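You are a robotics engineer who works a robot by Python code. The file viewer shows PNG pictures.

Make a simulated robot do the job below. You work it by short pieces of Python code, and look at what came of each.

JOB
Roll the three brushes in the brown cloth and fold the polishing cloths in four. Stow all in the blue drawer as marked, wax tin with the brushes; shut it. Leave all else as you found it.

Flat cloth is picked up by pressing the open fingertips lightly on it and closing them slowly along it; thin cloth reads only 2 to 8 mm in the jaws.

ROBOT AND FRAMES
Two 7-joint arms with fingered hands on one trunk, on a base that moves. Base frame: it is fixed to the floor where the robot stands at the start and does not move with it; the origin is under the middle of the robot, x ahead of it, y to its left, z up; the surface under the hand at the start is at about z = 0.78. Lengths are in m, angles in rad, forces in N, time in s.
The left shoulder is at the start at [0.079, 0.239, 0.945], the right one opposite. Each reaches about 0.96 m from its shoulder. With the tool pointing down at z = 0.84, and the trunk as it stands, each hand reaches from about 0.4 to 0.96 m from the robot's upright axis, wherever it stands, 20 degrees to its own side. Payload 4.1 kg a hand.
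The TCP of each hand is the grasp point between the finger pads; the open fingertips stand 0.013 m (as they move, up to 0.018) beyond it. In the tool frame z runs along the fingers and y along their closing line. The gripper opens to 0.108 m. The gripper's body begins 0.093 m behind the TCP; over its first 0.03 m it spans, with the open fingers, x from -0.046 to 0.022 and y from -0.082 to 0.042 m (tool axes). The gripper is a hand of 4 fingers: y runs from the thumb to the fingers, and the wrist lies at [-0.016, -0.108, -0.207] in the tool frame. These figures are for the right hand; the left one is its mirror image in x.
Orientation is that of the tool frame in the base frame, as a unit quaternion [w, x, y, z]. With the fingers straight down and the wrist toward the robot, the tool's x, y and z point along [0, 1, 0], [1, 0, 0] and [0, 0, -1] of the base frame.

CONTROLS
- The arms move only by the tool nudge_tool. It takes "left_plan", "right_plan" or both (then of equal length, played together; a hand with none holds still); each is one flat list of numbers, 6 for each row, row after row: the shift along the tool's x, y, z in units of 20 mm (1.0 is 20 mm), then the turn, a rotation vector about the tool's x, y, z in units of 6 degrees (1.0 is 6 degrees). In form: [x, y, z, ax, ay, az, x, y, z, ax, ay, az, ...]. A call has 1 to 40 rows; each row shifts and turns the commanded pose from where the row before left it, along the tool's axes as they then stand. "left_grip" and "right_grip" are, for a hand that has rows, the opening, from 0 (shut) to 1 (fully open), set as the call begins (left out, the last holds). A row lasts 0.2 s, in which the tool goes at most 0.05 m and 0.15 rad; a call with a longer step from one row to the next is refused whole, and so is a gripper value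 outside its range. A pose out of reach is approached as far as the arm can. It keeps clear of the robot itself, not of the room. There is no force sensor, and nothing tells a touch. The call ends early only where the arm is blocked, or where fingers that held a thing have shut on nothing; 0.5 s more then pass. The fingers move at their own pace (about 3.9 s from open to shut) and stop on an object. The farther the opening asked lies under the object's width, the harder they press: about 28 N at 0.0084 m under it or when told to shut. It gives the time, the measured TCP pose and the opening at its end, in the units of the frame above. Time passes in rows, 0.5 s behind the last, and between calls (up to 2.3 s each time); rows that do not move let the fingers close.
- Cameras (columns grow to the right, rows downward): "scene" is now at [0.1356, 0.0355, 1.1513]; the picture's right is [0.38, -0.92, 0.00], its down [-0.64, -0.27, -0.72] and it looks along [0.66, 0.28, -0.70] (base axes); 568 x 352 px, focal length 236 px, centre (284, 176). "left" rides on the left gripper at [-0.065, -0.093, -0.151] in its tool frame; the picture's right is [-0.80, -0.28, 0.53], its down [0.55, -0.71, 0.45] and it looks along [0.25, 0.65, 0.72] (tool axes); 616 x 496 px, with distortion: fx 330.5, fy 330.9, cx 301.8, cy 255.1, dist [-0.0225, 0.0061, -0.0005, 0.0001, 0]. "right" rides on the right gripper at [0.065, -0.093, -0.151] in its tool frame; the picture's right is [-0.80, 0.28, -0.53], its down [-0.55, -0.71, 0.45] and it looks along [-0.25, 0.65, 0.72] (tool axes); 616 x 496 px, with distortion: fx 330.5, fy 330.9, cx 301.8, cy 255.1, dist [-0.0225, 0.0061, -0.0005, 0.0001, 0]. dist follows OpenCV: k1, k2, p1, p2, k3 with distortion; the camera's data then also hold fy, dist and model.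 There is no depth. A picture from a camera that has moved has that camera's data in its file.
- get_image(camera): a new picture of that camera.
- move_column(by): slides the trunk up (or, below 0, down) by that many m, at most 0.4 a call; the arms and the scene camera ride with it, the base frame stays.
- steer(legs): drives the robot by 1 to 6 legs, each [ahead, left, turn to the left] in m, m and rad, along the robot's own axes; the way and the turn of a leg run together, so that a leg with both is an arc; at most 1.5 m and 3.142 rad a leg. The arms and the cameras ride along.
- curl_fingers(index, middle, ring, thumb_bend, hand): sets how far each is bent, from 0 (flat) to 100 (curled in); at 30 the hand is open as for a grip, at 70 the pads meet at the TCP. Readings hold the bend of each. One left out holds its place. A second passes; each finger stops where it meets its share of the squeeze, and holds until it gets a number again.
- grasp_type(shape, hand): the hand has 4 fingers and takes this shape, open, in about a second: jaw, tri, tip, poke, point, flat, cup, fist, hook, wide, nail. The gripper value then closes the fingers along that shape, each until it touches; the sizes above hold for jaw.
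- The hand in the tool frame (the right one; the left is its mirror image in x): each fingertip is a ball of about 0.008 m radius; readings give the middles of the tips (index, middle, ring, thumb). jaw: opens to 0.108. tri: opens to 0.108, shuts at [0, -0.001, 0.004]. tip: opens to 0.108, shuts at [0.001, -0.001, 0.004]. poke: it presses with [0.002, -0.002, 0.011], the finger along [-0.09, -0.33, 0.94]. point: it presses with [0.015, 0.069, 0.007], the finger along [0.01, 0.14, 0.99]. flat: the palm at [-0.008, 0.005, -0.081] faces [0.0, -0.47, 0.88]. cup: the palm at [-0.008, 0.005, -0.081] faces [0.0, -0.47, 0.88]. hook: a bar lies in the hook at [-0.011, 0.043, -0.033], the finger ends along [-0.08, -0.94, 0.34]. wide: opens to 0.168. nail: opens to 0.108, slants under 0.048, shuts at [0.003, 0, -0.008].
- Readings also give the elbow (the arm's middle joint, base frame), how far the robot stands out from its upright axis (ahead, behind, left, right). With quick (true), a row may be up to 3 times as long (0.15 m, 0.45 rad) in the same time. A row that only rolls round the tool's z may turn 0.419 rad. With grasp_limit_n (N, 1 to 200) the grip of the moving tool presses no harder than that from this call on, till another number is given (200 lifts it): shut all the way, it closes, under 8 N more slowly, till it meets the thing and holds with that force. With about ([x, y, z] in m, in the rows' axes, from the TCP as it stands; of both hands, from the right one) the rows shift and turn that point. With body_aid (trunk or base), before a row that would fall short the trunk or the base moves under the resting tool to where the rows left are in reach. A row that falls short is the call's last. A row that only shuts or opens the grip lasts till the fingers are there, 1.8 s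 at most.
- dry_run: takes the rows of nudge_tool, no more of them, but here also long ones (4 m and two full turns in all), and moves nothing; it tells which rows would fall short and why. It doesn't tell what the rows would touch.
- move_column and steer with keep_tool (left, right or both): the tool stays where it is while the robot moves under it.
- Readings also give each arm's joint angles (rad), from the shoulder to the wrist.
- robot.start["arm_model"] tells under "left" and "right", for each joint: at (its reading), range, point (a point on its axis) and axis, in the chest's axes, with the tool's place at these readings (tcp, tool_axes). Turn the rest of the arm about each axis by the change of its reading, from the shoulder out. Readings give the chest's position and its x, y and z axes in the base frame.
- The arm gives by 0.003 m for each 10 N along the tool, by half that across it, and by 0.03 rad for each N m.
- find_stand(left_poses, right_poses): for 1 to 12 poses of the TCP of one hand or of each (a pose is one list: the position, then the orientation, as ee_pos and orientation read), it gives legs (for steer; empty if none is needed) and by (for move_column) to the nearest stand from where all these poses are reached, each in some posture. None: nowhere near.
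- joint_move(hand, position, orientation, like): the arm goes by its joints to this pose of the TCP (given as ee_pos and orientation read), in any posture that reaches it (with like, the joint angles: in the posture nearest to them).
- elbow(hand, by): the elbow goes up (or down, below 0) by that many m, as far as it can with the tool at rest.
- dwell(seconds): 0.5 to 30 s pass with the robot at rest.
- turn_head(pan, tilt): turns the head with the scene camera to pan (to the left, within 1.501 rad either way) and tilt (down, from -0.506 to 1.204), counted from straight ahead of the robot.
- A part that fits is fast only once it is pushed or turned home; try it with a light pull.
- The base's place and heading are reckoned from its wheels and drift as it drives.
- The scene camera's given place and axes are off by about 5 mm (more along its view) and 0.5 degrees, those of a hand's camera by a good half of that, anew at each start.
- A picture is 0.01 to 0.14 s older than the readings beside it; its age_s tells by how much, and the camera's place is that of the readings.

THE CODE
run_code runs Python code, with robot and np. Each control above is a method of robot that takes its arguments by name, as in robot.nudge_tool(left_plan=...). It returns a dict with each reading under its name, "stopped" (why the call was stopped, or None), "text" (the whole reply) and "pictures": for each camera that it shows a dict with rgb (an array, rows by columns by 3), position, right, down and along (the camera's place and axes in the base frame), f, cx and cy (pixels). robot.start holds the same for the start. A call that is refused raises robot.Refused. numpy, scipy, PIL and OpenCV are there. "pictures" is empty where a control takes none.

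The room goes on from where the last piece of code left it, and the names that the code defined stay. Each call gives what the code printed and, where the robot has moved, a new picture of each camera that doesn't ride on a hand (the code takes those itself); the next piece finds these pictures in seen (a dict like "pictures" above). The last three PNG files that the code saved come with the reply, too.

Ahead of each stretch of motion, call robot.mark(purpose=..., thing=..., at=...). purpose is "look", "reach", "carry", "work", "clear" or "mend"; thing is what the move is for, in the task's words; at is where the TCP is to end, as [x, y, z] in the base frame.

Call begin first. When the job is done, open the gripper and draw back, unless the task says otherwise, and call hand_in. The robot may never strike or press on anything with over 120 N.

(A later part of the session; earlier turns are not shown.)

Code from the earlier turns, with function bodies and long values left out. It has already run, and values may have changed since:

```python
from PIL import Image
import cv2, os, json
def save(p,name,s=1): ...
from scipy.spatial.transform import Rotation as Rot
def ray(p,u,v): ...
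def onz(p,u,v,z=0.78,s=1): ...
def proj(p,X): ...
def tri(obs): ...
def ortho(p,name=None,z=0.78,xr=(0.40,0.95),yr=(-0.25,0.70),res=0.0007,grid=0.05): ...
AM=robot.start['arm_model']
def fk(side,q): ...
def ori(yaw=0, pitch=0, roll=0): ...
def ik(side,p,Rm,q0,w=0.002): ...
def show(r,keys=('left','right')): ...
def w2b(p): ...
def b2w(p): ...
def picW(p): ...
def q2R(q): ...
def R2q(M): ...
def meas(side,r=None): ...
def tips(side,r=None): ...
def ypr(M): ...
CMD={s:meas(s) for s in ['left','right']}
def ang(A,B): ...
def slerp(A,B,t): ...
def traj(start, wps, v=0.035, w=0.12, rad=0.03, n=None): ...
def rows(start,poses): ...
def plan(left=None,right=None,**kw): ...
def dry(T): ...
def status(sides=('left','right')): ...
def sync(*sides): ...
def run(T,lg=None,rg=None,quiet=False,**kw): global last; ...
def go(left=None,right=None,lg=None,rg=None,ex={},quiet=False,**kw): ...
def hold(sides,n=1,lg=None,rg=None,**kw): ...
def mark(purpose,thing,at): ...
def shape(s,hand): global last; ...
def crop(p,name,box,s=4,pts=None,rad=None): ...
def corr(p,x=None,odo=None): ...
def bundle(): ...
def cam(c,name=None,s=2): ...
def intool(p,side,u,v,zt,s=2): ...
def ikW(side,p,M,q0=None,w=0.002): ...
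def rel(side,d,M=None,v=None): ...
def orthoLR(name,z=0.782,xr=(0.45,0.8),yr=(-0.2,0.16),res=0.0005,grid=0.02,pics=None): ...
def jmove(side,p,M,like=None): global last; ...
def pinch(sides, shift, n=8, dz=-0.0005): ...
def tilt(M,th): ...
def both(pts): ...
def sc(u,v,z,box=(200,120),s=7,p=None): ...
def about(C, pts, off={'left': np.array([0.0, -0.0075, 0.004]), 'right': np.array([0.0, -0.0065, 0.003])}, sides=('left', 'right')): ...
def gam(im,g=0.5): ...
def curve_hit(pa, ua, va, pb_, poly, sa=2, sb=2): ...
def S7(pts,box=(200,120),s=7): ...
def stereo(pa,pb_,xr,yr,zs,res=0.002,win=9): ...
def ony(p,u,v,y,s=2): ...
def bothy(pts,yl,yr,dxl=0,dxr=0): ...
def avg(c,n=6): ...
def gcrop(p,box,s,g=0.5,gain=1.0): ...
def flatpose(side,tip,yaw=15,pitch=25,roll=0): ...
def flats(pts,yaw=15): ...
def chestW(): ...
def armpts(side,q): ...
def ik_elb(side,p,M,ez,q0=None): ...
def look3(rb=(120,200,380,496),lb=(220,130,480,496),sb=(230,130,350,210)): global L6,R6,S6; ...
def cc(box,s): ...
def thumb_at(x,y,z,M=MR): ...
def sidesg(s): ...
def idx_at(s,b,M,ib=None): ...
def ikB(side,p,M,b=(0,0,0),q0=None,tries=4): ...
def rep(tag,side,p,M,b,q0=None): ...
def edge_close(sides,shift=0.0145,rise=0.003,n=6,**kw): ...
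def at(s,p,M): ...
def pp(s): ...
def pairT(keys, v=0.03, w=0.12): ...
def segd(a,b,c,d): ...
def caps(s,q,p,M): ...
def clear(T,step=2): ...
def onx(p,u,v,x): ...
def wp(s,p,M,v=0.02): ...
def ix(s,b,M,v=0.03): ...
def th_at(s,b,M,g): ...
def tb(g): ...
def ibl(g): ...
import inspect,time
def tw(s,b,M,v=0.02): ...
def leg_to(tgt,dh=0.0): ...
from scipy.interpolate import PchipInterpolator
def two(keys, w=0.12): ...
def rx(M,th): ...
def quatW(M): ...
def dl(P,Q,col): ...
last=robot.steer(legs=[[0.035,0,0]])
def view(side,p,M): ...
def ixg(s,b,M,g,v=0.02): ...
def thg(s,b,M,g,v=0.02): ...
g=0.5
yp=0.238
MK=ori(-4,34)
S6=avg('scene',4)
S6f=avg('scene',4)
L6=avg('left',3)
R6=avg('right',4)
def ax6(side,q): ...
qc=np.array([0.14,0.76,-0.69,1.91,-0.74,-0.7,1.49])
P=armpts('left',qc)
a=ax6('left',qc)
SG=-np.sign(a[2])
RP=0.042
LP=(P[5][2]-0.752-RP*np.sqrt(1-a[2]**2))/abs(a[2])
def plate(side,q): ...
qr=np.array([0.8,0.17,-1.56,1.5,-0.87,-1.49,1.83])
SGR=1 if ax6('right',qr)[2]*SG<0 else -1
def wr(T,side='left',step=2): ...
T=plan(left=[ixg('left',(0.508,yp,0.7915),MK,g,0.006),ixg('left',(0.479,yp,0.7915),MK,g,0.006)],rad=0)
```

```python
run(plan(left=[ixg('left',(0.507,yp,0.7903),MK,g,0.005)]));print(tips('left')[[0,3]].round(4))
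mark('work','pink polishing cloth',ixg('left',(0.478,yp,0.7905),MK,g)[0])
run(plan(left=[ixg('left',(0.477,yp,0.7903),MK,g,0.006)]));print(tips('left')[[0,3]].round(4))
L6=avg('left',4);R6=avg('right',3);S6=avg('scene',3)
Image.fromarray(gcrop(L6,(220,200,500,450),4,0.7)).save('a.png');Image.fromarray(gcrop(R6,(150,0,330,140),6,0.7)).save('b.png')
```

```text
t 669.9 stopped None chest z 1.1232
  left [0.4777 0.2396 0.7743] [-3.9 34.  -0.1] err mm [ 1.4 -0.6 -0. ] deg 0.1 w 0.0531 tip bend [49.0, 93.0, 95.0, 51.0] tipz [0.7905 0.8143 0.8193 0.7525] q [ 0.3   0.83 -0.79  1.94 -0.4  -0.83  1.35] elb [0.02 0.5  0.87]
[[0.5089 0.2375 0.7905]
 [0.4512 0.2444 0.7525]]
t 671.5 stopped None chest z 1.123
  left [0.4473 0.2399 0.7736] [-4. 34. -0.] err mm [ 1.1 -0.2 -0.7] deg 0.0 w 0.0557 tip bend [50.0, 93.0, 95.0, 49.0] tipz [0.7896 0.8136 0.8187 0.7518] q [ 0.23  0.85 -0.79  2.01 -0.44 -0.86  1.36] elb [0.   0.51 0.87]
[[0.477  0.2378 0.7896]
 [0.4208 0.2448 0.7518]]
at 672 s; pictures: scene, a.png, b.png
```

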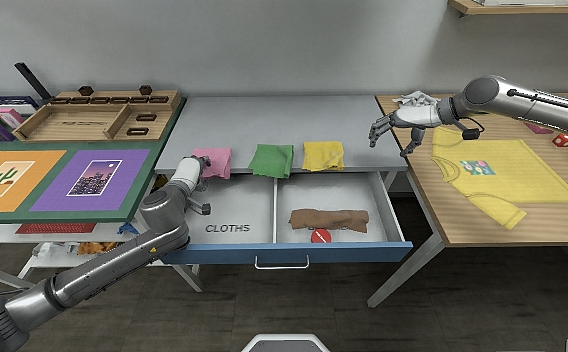

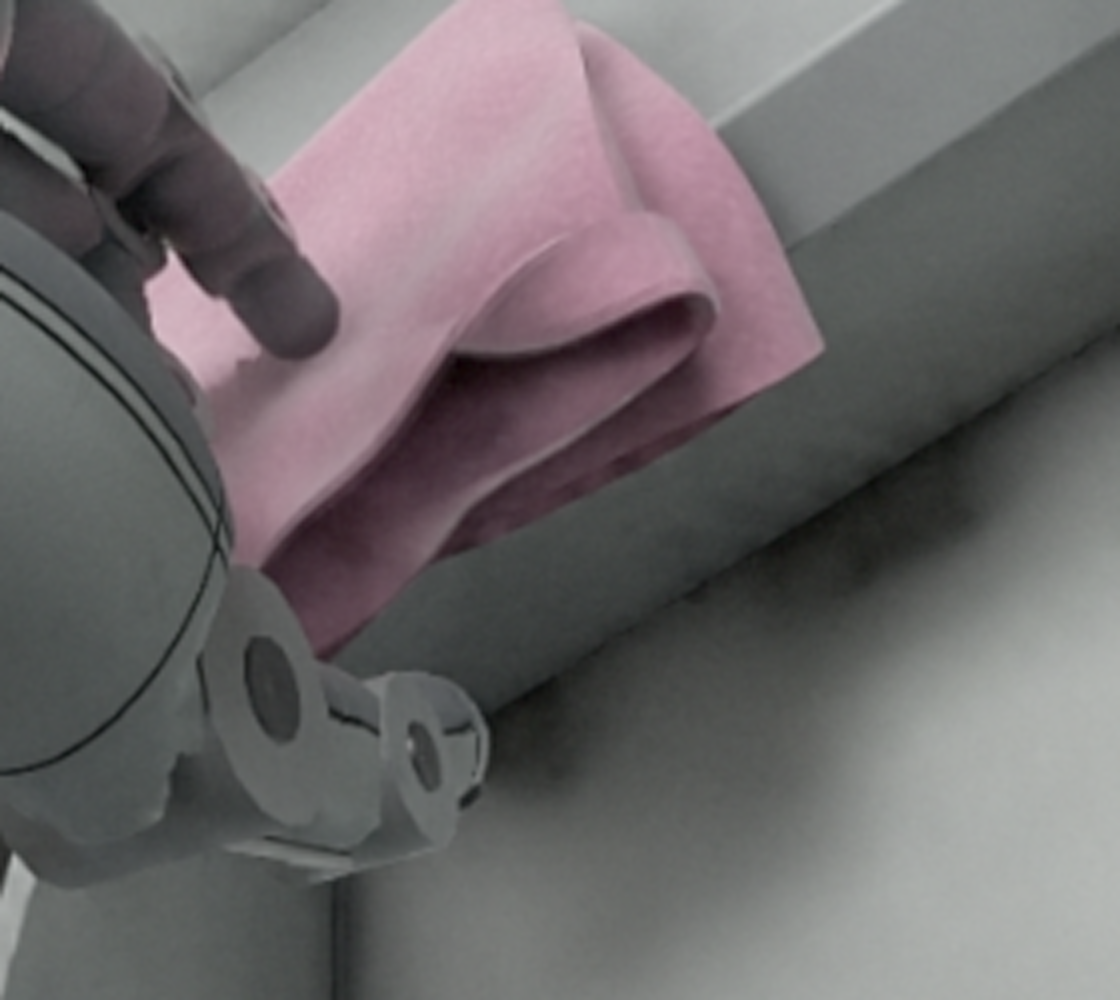

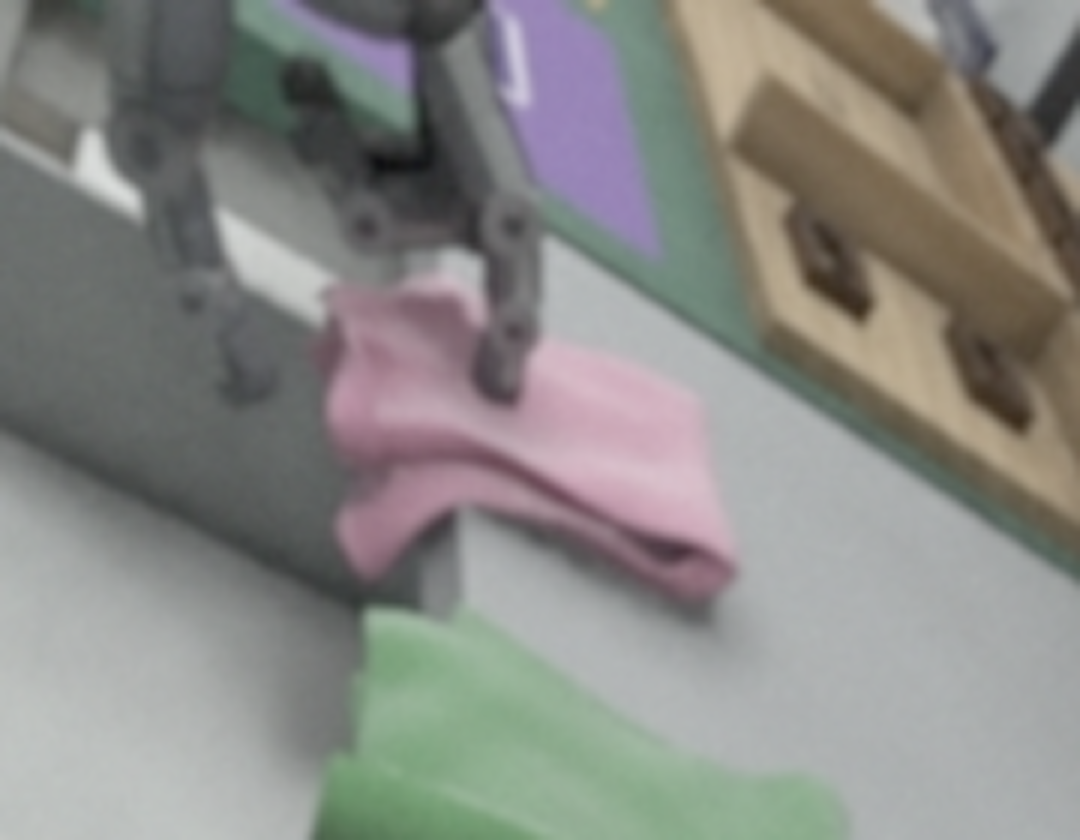

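```python
ca=cc((220,200,500,450),4);cb=cc((150,0,330,140),6)
print('tube end',tri([(L6,*ca(826,348),1),(R6,*cb(368,582),1)]))
for x in (0.44,0.447,0.455): print(x,[onx(L6,*ca(u,v),x).round(3) for u,v in [(740,405),(590,492),(440,558),(325,660)]])
print('table edge',onz(L6,*ca(800,70),0.7805).round(3),onx(L6,*ca(900,180),0.468).round(3))
print(last['left_fingertips'])
```

```text
tube end (array([0.4597, 0.1751, 0.745 ]), [0.0001, 0.0001])
0.44 [array([0.44 , 0.189, 0.756]), array([0.44 , 0.212, 0.757]), array([0.44 , 0.233, 0.761]), array([0.44 , 0.255, 0.757])]
0.447 [array([0.447, 0.189, 0.752]), array([0.447, 0.213, 0.753]), array([0.447, 0.235, 0.757]), array([0.447, 0.258, 0.753])]
0.455 [array([0.455, 0.19 , 0.747]), array([0.455, 0.214, 0.749]), array([0.455, 0.238, 0.753]), array([0.455, 0.262, 0.749])]
table edge [0.463 0.157 0.78 ] [0.468 0.153 0.756]
[[-0.0001, 0.0336, 0.0034], [0.0096, -0.0036, -0.0507], [0.027, -0.0083, -0.06], [0.003, -0.0344, 0.0031]]
at 672 s; pictures: none, as the robot has not moved
```

```python
run(plan(left=[ixg('left',(0.487,yp,0.7900),MK,g,0.005)]));print(tips('left')[[0,3]].round(4))
L6=avg('left',4);R6=avg('right',3)
Image.fromarray(gcrop(L6,(220,200,500,450),4,0.7)).save('a.png');Image.fromarray(gcrop(R6,(150,0,330,140),6,0.7)).save('b.png')
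```

```text
t 672.8 stopped None chest z 1.123
  left [0.4574 0.2399 0.7734] [-4.  34.  -0.1] err mm [ 1.2 -0.3 -0.6] deg 0.1 w 0.0563 tip bend [50.0, 93.0, 95.0, 49.0] tipz [0.7902 0.8134 0.8185 0.7516] q [ 0.25  0.84 -0.79  1.99 -0.43 -0.85  1.36] elb [0.01 0.5  0.87]
[[0.4888 0.2372 0.7902]
 [0.4309 0.2447 0.7516]]
at 673 s; pictures: scene, a.png, b.png
```

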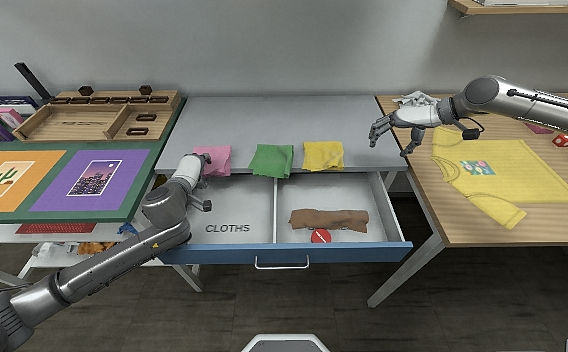

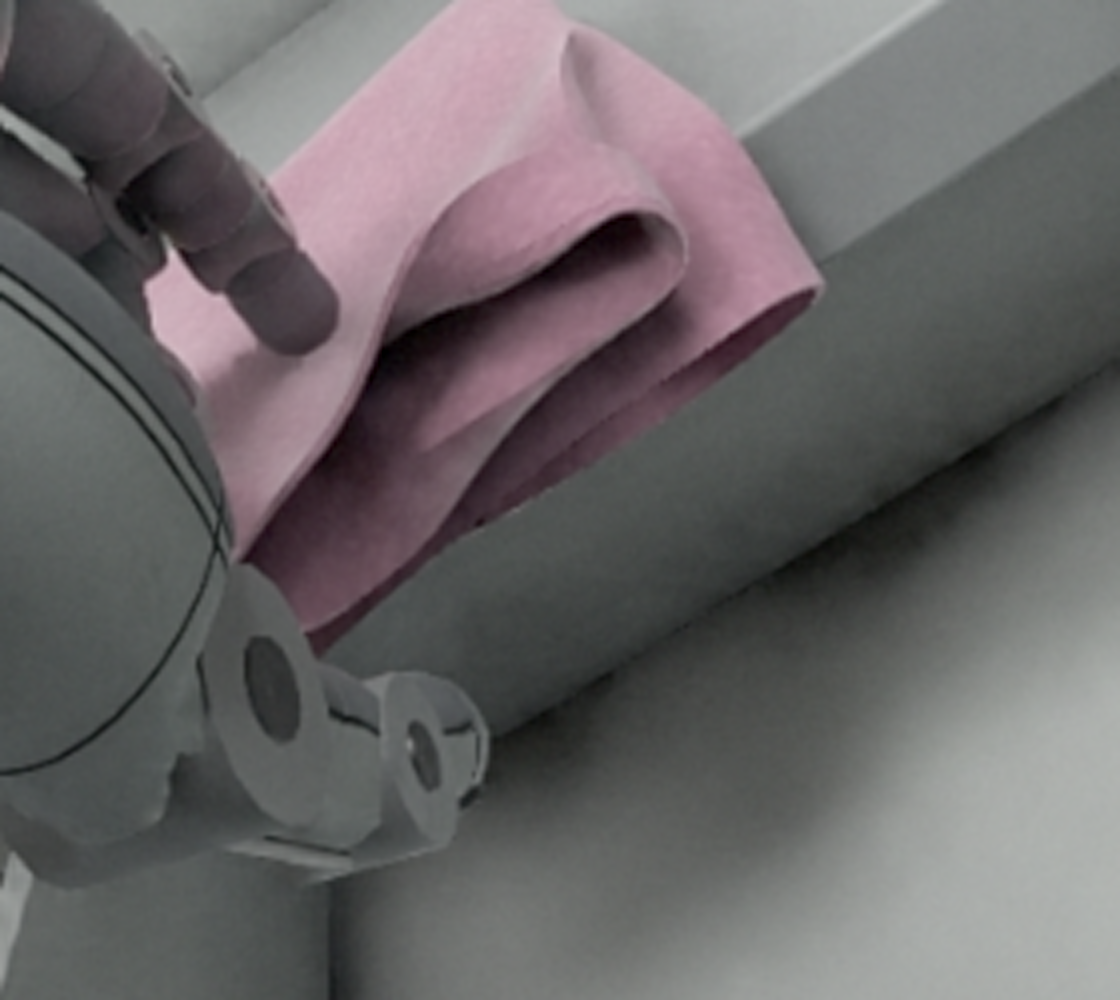

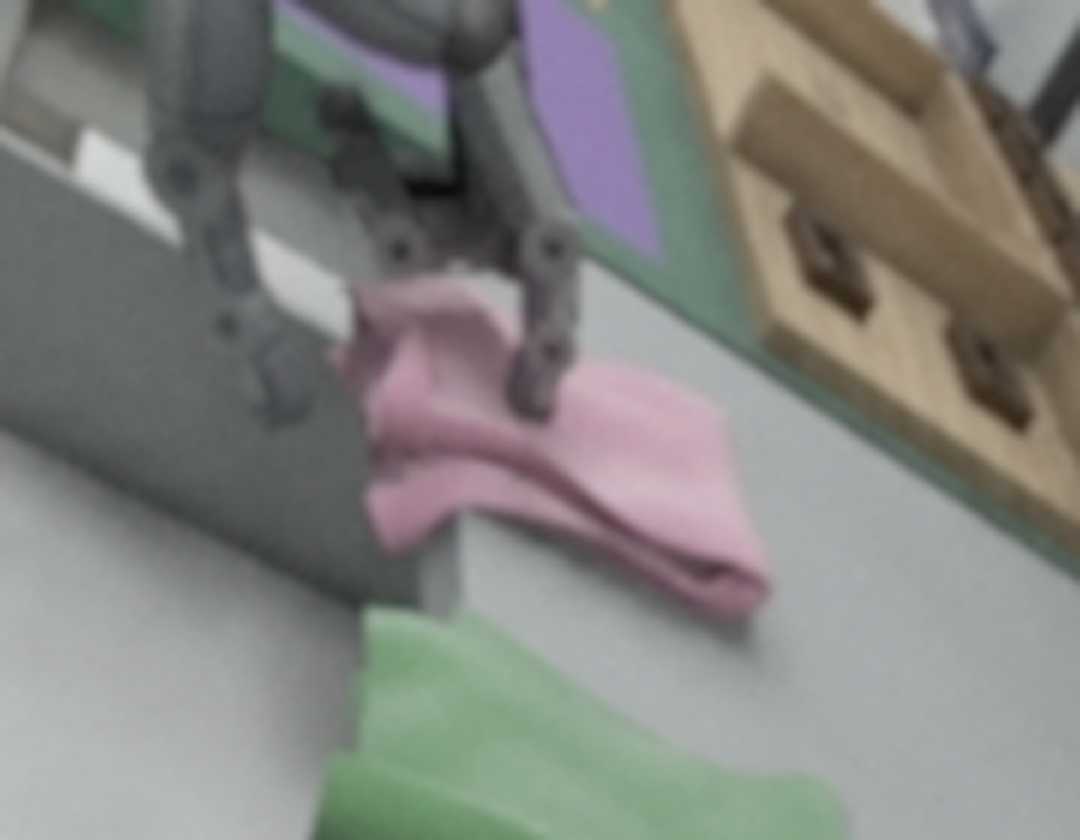

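```python
print('tube end',tri([(L6,*ca(826,288),1),(R6,*cb(392,552),1)]))
for x in (0.447,0.455,0.462): print(x,[onx(L6,*ca(u,v),x).round(3) for u,v in [(740,366),(590,465),(440,553),(325,652)]])
print('face bottom',[onx(L6,*ca(u,v),0.468).round(3) for u,v in [(830,260),(1000,148)]],'top',[onx(L6,*ca(u,v),0.468).round(3) for u,v in [(760,125),(920,12)]])
print('edge by tri',curve_hit(R6,*cb(462,560),L6,[ca(750,133),ca(940,0),ca(1100,-115)],1,1))
```

```text
tube end (array([0.4609, 0.1712, 0.7575]), [0.0003, 0.0003])
0.447 [array([0.447, 0.186, 0.762]), array([0.447, 0.209, 0.762]), array([0.447, 0.232, 0.763]), array([0.447, 0.253, 0.76 ])]
0.455 [array([0.455, 0.186, 0.758]), array([0.455, 0.21 , 0.757]), array([0.455, 0.234, 0.759]), array([0.455, 0.256, 0.755])]
0.462 [array([0.462, 0.186, 0.754]), array([0.462, 0.211, 0.754]), array([0.462, 0.236, 0.755]), array([0.462, 0.259, 0.751])]
face bottom [array([0.468, 0.168, 0.757]), array([0.468, 0.141, 0.757])] top [array([0.468, 0.166, 0.779]), array([0.468, 0.141, 0.779])]
edge by tri (array([0.471 , 0.1427, 0.7777]), np.float64(0.18))
at 673 s; pictures: none, as the robot has not moved
```

```python
MS=ori(-4,38);g=0.70
T=plan(left=[ixg('left',(0.490,yp,0.800),ori(-4,35),0.55,0.005),thg('left',(0.428,yp+0.004,0.745),MS,g,0.006),thg('left',(0.464,yp+0.002,0.7435),MS,g,0.009)],rad=0.004)
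wr(T);dry(T)
mark('reach','pink polishing cloth',T['left'][-1][0]);run(T,lg=g);print(tips('left')[[0,3]].round(4),last['left_fingertips'])
L6=avg('left',4);R6=avg('right',3)
Image.fromarray(gcrop(L6,(220,200,500,450),4,0.7)).save('a.png');Image.fromarray(gcrop(R6,(150,0,330,140),6,0.7)).save('b.png')
```

```text
0 tcp [0.457 0.24  0.779] plate [0.244 0.261 0.784] elb [-0.01  0.47  0.83] err 0.0
2 tcp [0.465 0.237 0.776] plate [0.25  0.262 0.768] elb [-0.02  0.45  0.82] err 0.0
4 tcp [0.482 0.237 0.775] plate [0.265 0.259 0.768] elb [-0.01  0.44  0.81] err 0.0
6 tcp [0.498 0.236 0.774] plate [0.281 0.256 0.767] elb [0.   0.43 0.81] err 0.0
DRY 7 rows: every row is in reach
left fingertips at the last pose, as now bent (base frame): [[0.596, 0.478, 0.792], [0.531, 0.488, 0.811], [0.522, 0.504, 0.816], [0.54, 0.481, 0.749]]
t 674.7 stopped None chest z 1.1225
  left [0.4997 0.2357 0.7724] [-3.9 37.7 -0.2] err mm [ 1.3  0.1 -2. ] deg 0.3 w 0.0643 tip bend [48.0, 95.0, 96.0, 44.0] tipz [0.7915 0.8131 0.8166 0.7449] q [ 0.3   0.78 -0.76  1.84 -0.5  -0.76  1.4 ] elb [0.03 0.48 0.86]
[[0.5313 0.2336 0.7915]
 [0.4711 0.2415 0.7449]] [[0.0001, 0.0367, 0.0042], [0.0101, -0.0041, -0.0547], [0.0266, -0.008, -0.0622], [0.0039, -0.0397, 0.004]]
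at 675 s; pictures: scene, a.png, b.png
```

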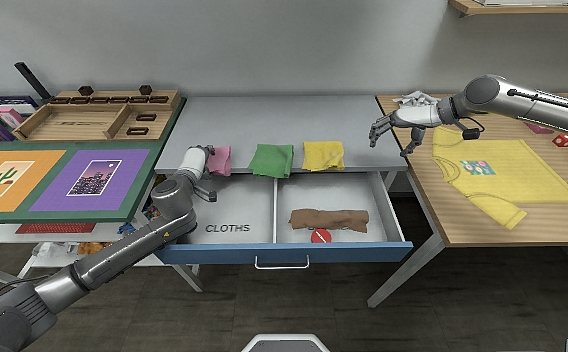

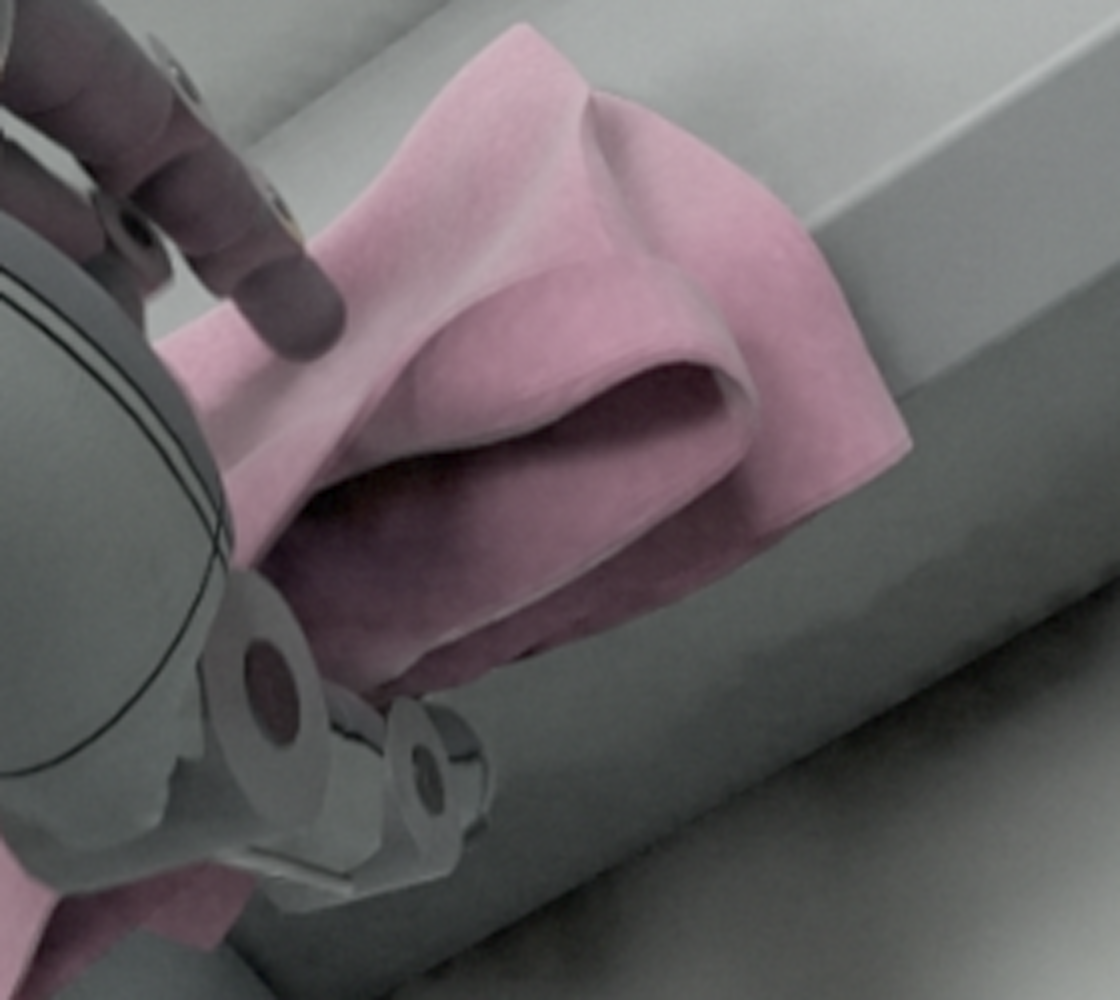

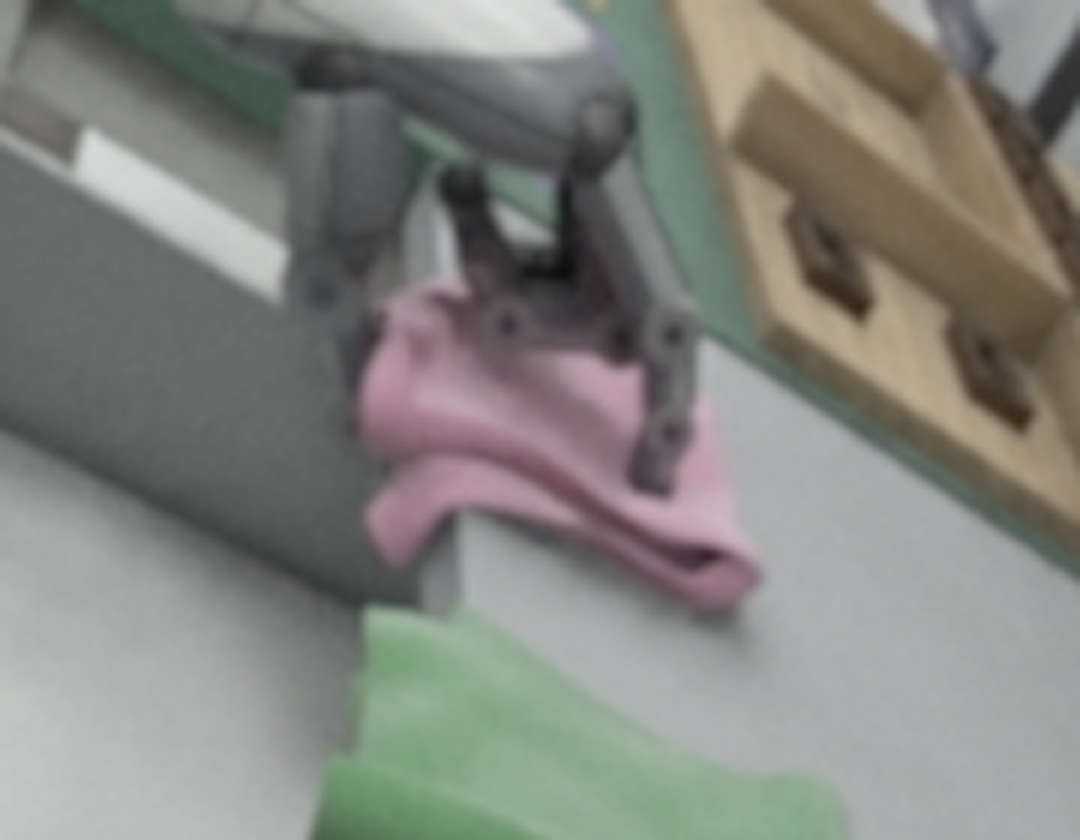

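```python
L6=avg('left',8)
im=gcrop(L6,(270,330,380,440),9,0.55,1.2).copy()
for P,col in [(tips('left')[3],(0,255,0)),([0.470,0.22,0.7565],(255,255,0)),([0.470,0.20,0.7565],(255,255,0)),([0.470,0.24,0.7565],(255,255,0))]:
    uv=(proj(L6,P)-[270,330]+0.5)*9;cv2.circle(im,(int(uv[0]),int(uv[1])),4,col,-1)
Image.fromarray(im).save('a.png')
print(proj(L6,tips('left')[0]),ca(292,308))
```

```text
[291.47797588 275.08299943] (292.625, 276.625)
at 675 s; pictures: a.png
```

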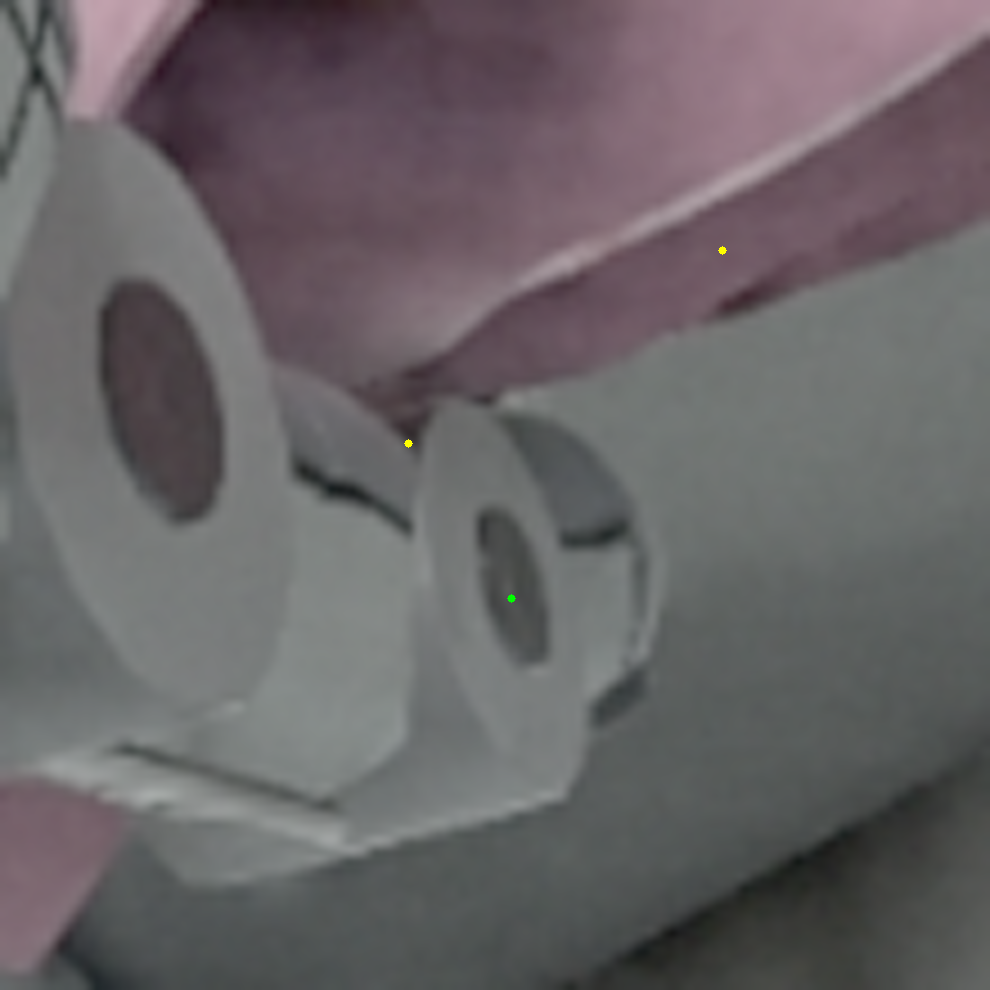

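```python
print(last['time'], CMD['left'][0].round(4))
P0=CMD['left'][0].copy()
P1=th_at('left',(0.4615,yp+0.002,0.7475),MS,0.56);P2=th_at('left',(0.4565,yp+0.002,0.757),MS,0.45)
f=PchipInterpolator([0,2,5],np.array([P0,P1,P2]))
T={'left':[(f(i),MS) for i in range(1,6)]}
mark('reach','pink polishing cloth',at('left',(0.4585,yp+0.002,0.788),MS))
run(T,lg=0.45);print(tips('left')[[0,3]].round(4),last['left_fingertips'])
L6=avg('left',4);R6=avg('right',3)
Image.fromarray(gcrop(L6,(220,220,460,440),4.5,0.6)).save('a.png');Image.fromarray(gcrop(R6,(150,0,330,140),6,0.7)).save('b.png')
```

```text
674.7 [0.4984 0.2356 0.7744]
t 676.6 stopped None chest z 1.1226
  left [0.4806 0.2362 0.7791] [-3.9 38.  -0.4] err mm [ 0.3 -0.1 -0.5] deg 0.4 w 0.0346 tip bend [59.0, 100.0, 100.0, 57.0] tipz [0.7892 0.8263 0.8296 0.7612] q [ 0.26  0.79 -0.76  1.91 -0.52 -0.78  1.4 ] elb [0.01 0.49 0.86]
[[0.5005 0.2354 0.7892]
 [0.4625 0.2393 0.7612]] [[0.0006, 0.0219, 0.0043], [0.0099, -0.0026, -0.0621], [0.0272, -0.005, -0.0682], [0.0019, -0.0254, 0.0028]]
at 677 s; pictures: scene, a.png, b.png
```

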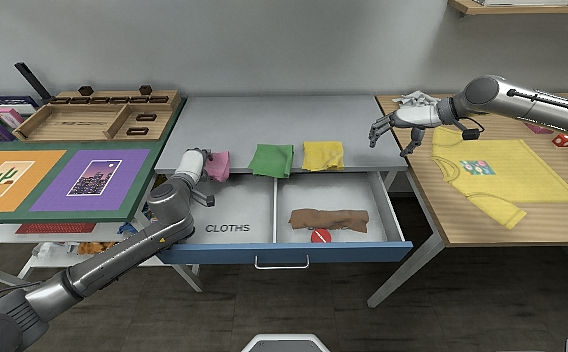

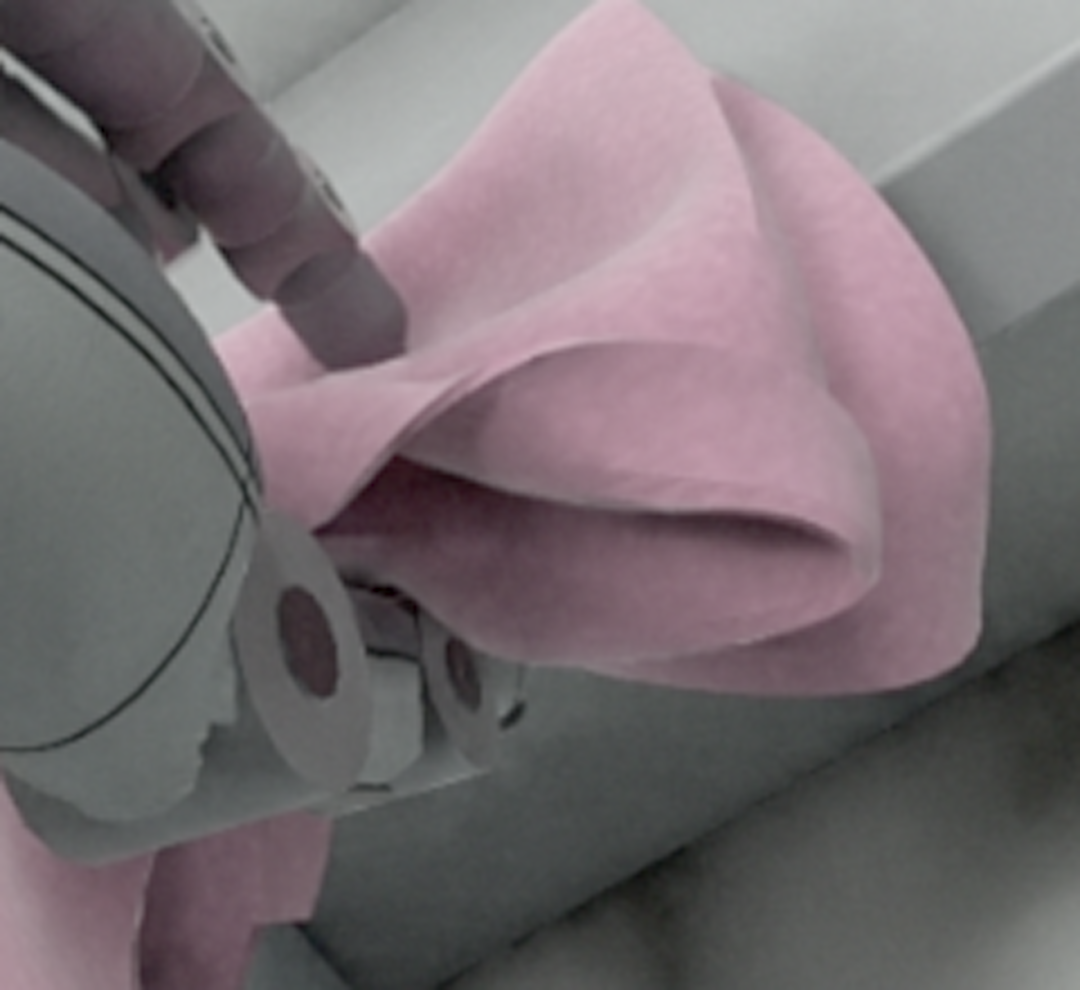

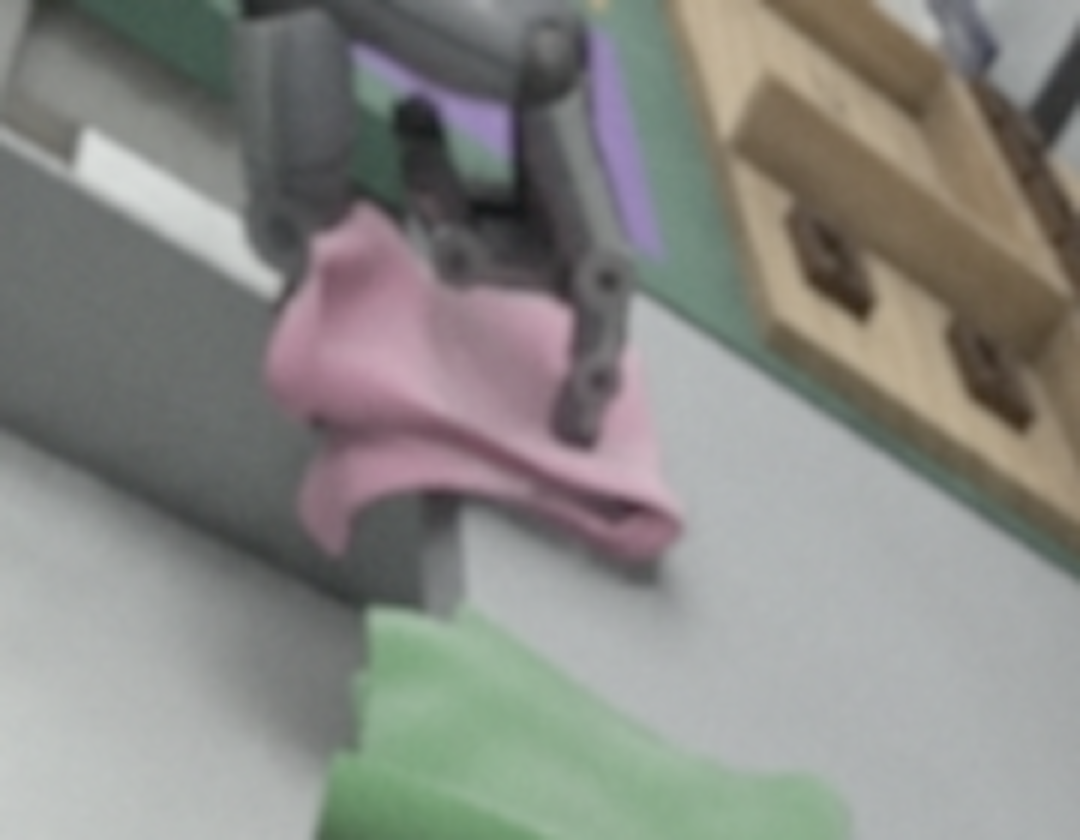

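```python
run(plan(left=[rel('left',(-0.002,0,0.005),None,0.005),rel('left',(-0.012,0,0.009),None,0.005)],rad=0.002));print(tips('left')[[0,3]].round(4),last['left_fingertips'])
L6=avg('left',4);R6=avg('right',3)
Image.fromarray(gcrop(L6,(220,220,460,440),4.5,0.6)).save('a.png');Image.fromarray(gcrop(R6,(150,0,330,140),6,0.7)).save('b.png')
```

```text
t 678.2 stopped None chest z 1.1232
  left [0.47   0.2361 0.7871] [-3.9 37.8 -0.1] err mm [ 1.7 -0.2 -1.5] deg 0.2 w 0.0464 tip bend [52.0, 93.0, 95.0, 53.0] tipz [0.8039 0.8252 0.8303 0.7651] q [ 0.26  0.82 -0.77  1.96 -0.5  -0.82  1.4 ] elb [0.01 0.5  0.86]
[[0.4981 0.2333 0.8039]
 [0.4456 0.2416 0.7651]] [[-0.0009, 0.0326, 0.004], [0.0083, -0.0038, -0.0512], [0.0271, -0.007, -0.0602], [0.0038, -0.033, 0.0022]]
at 678 s; pictures: scene, a.png, b.png
```

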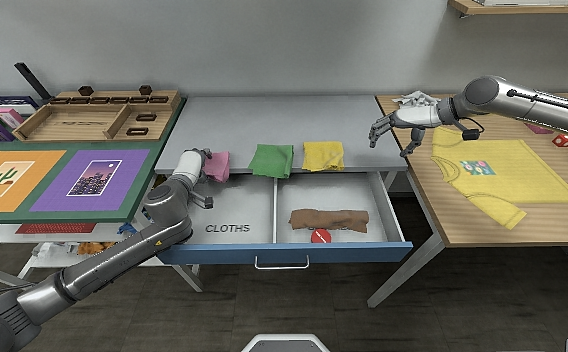

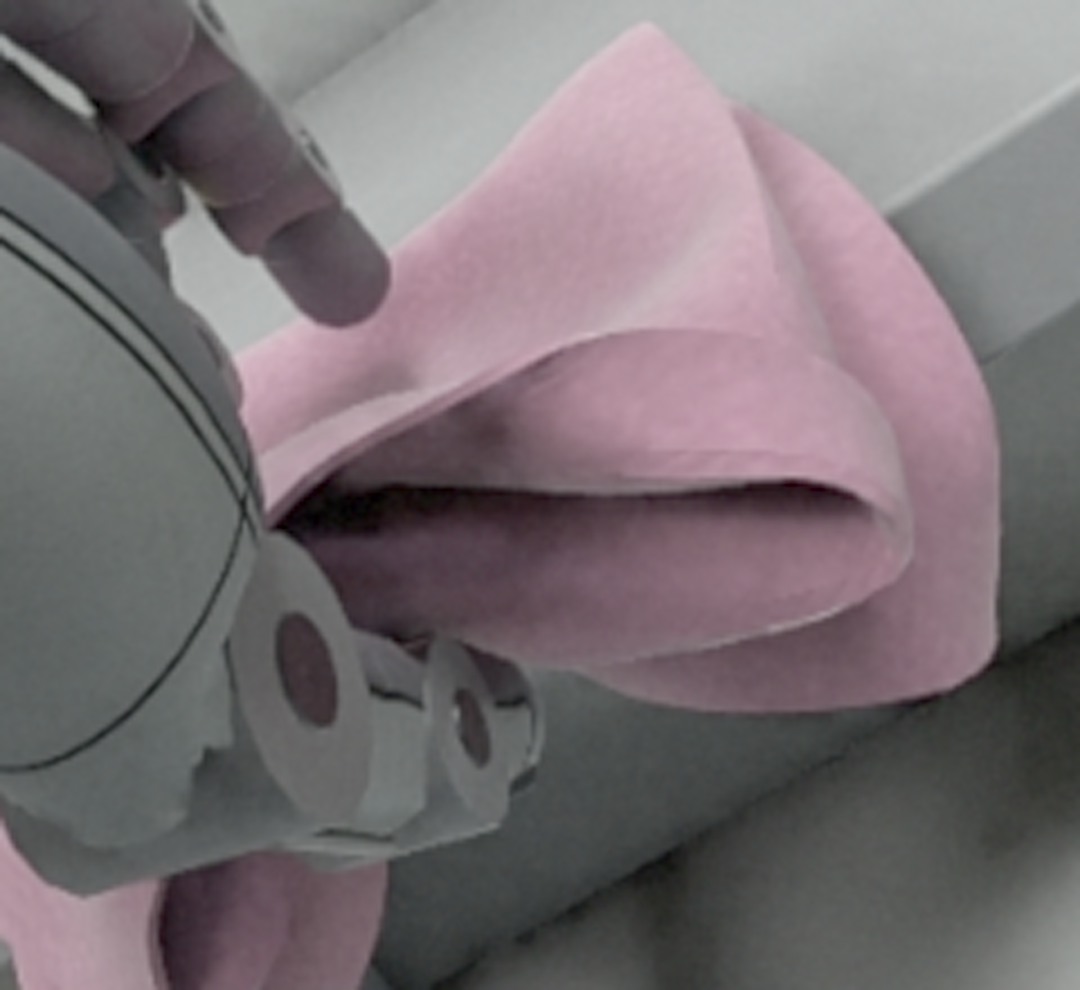

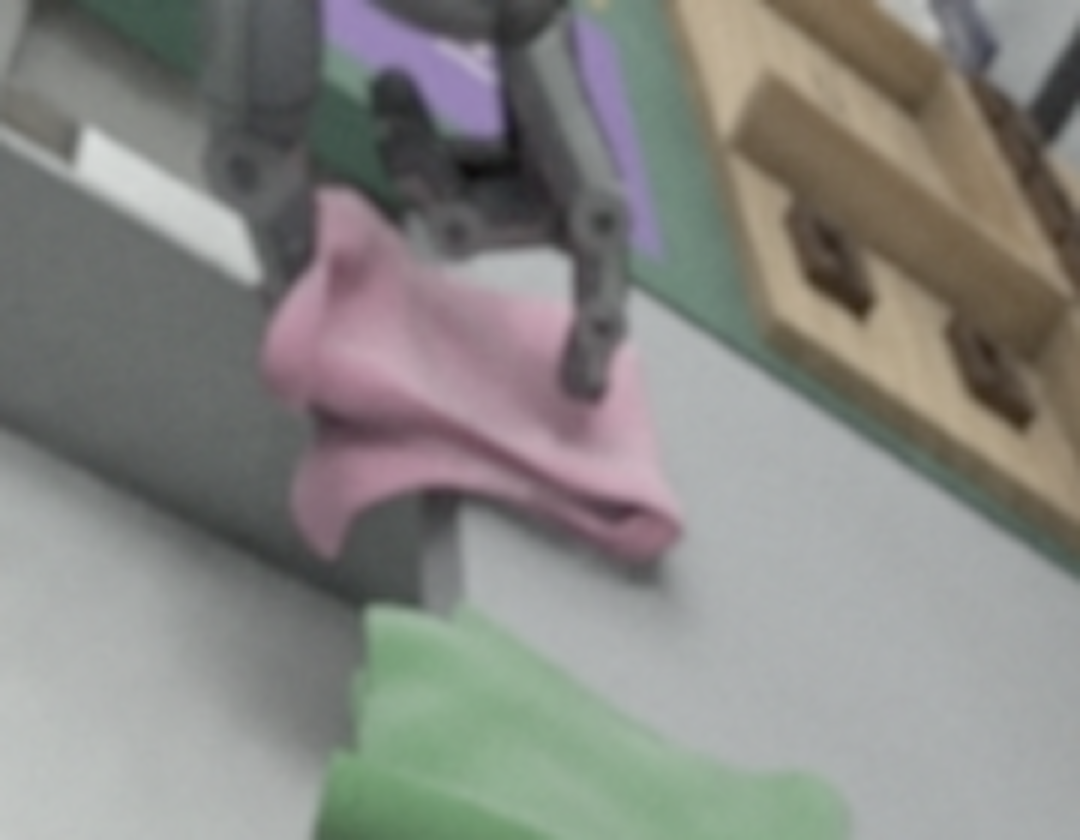

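```python
T=plan(left=[wp('left',(0.4515,yp+0.002,0.789),MS,0.004)],n=9);T['left']+=[T['left'][-1]]*2
run(T,lg=0);print(tips('left')[[0,3]].round(4),last['left_fingertips'])
L6=avg('left',4);R6=avg('right',3)
Image.fromarray(gcrop(L6,(220,220,460,440),4.5,0.6)).save('a.png');Image.fromarray(gcrop(R6,(150,0,330,140),6,0.7)).save('b.png')
```

```text
t 680.9 stopped None chest z 1.1232
  left [0.4529 0.2408 0.7938] [-3.9 37.9 -0.2] err mm [ 1.7 -0.7 -0.6] deg 0.2 w 0.0 tip bend [67.0, 95.0, 97.0, 70.0] tipz [0.7938 0.8333 0.839  0.7845] q [ 0.22  0.85 -0.75  2.02 -0.5  -0.83  1.39] elb [-0.    0.5   0.87]
[[0.4608 0.2395 0.7938]
 [0.4472 0.2405 0.7845]] [[-0.0008, 0.0063, 0.0049], [0.0088, -0.0043, -0.0534], [0.0268, -0.0069, -0.0627], [-0.0007, -0.0102, 0.0039]]
at 681 s; pictures: scene, a.png, b.png
```

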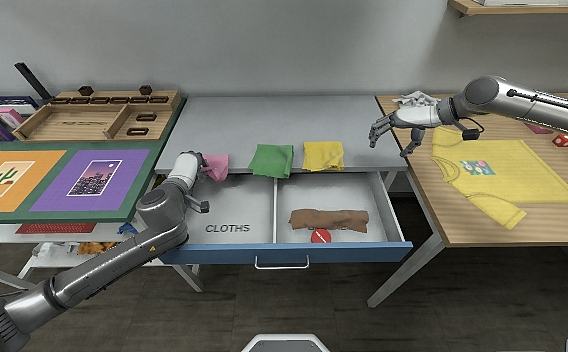

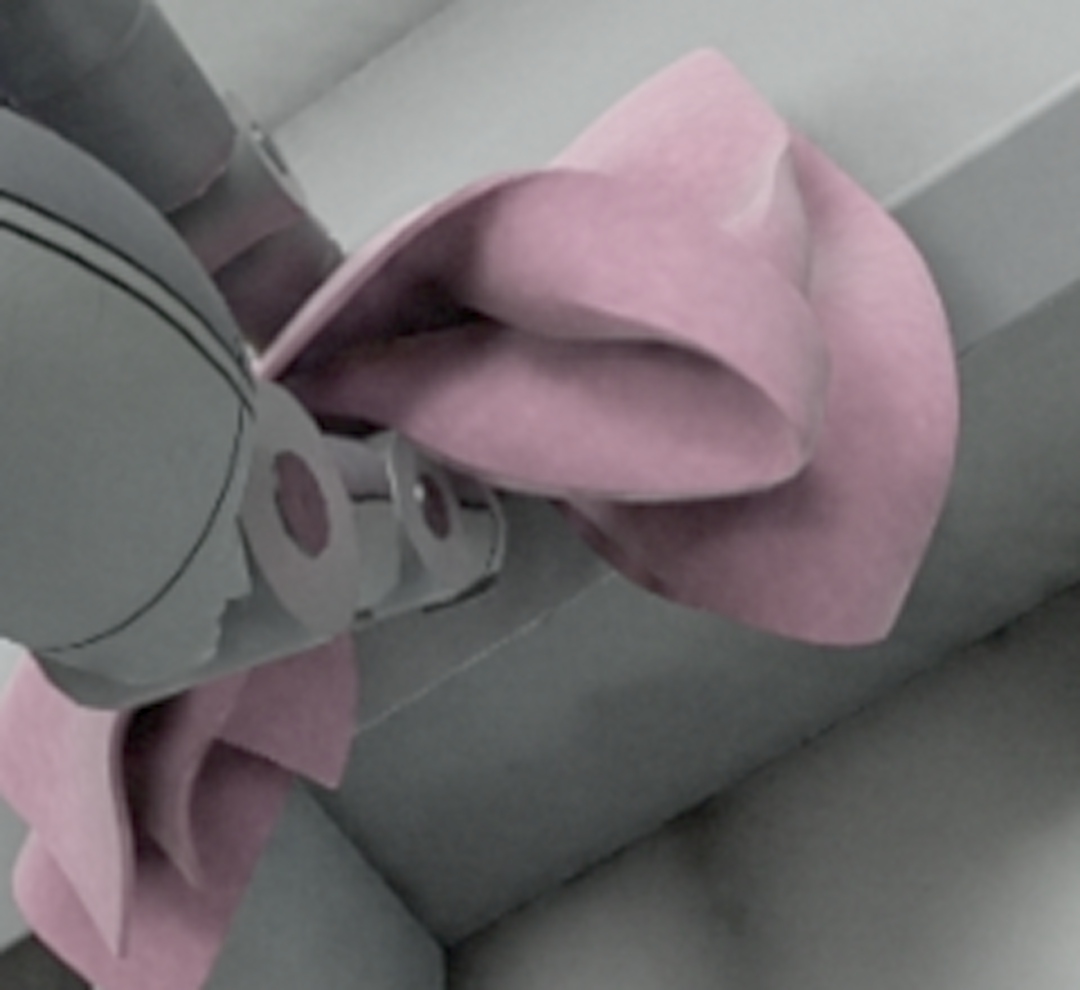

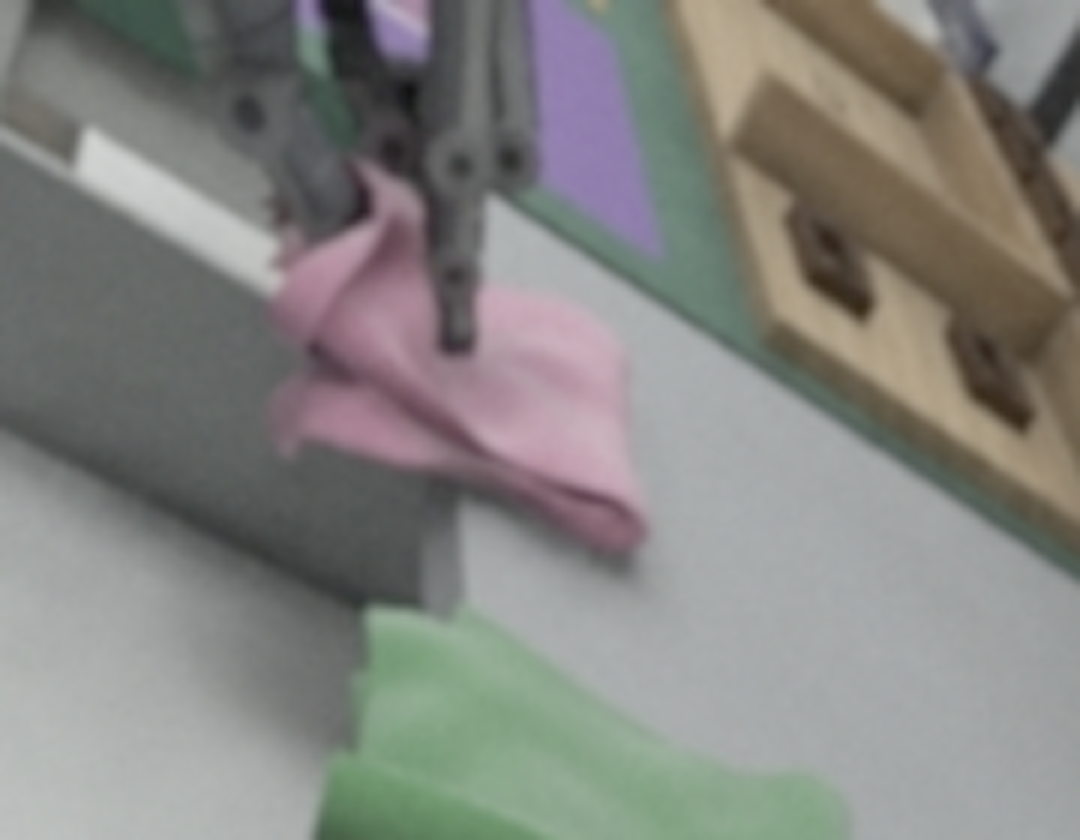

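```python
yl=0.235
W1=[wp('left',(0.447,0.239,0.82),ori(-4,34),0.008),wp('left',(0.437,0.237,0.862),ori(-4,26),0.012),wp('left',(0.415,yl,0.855),ori(-4,22),0.01),wp('left',(0.418,yl,0.775),ori(-4,20),0.016)]
W2=[wp('left',(0.412,yl,0.75),ori(-4,18),0.012),wp('left',(0.385,yl,0.722),ori(-4,14),0.012),wp('left',(0.355,yl,0.70),ori(-4,9),0.011),wp('left',(0.342,yl,0.676),ori(-4,6),0.007)]
T=plan(left=W1+W2,rad=0.012);dry(T);wr(T,step=3)
T=plan(left=W1,rad=0.012)
mark('carry','pink polishing cloth',W2[-1][0]);run(T)
L6=avg('left',3);R6=avg('right',3);S6=avg('scene',3)
Image.fromarray(gcrop(L6,(180,220,480,496),3.6,0.6)).save('a.png');Image.fromarray(gcrop(R6,(80,0,260,150),6,0.7)).save('b.png')
```

```text
DRY 27 rows: every row is in reach
left fingertips at the last pose, as now bent (base frame): [[0.419, 0.464, 0.675], [0.403, 0.474, 0.736], [0.398, 0.492, 0.745], [0.403, 0.464, 0.675]]
0 tcp [0.45  0.241 0.802] plate [0.237 0.267 0.798] elb [-0.02  0.48  0.84] err 0.0
3 tcp [0.447 0.24  0.826] plate [0.237 0.264 0.833] elb [0.01 0.5  0.87] err 0.0
6 tcp [0.439 0.239 0.86 ] plate [0.238 0.261 0.891] elb [0.05 0.53 0.93] err 0.0
9 tcp [0.417 0.236 0.848] plate [0.223 0.257 0.898] elb [0.06 0.54 0.96] err 0.0
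12 tcp [0.419 0.236 0.801] plate [0.224 0.251 0.855] elb [0.03 0.52 0.91] err 0.0
15 tcp [0.414 0.236 0.761] plate [0.222 0.247 0.823] elb [0.02 0.51 0.88] err 0.0
18 tcp [0.392 0.236 0.733] plate [0.205 0.245 0.807] elb [0.01 0.51 0.88] err 0.0
21 tcp [0.367 0.236 0.712] plate [0.187 0.244 0.8  ] elb [0.   0.52 0.89] err 0.0
24 tcp [0.351 0.236 0.693] plate [0.177 0.242 0.79 ] elb [-0.    0.52  0.89] err 0.0
26 tcp [0.345 0.236 0.681] plate [0.174 0.241 0.782] elb [-0.    0.52  0.88] err 0.0
t 684.8 stopped None chest z 1.1229
  left [0.4207 0.2358 0.779 ] [-4.1 20.   0.2] err mm [ 1.3 -0.6 -1.3] deg 0.2 w 0.0 tip bend [67.0, 100.0, 100.0, 70.0] tipz [0.7765 0.8372 0.8448 0.7718] q [ 0.36  0.95 -0.86  2.18 -0.06 -1.1   1.24] elb [0.03 0.53 0.91]
at 685 s; pictures: scene, a.png, b.png
```

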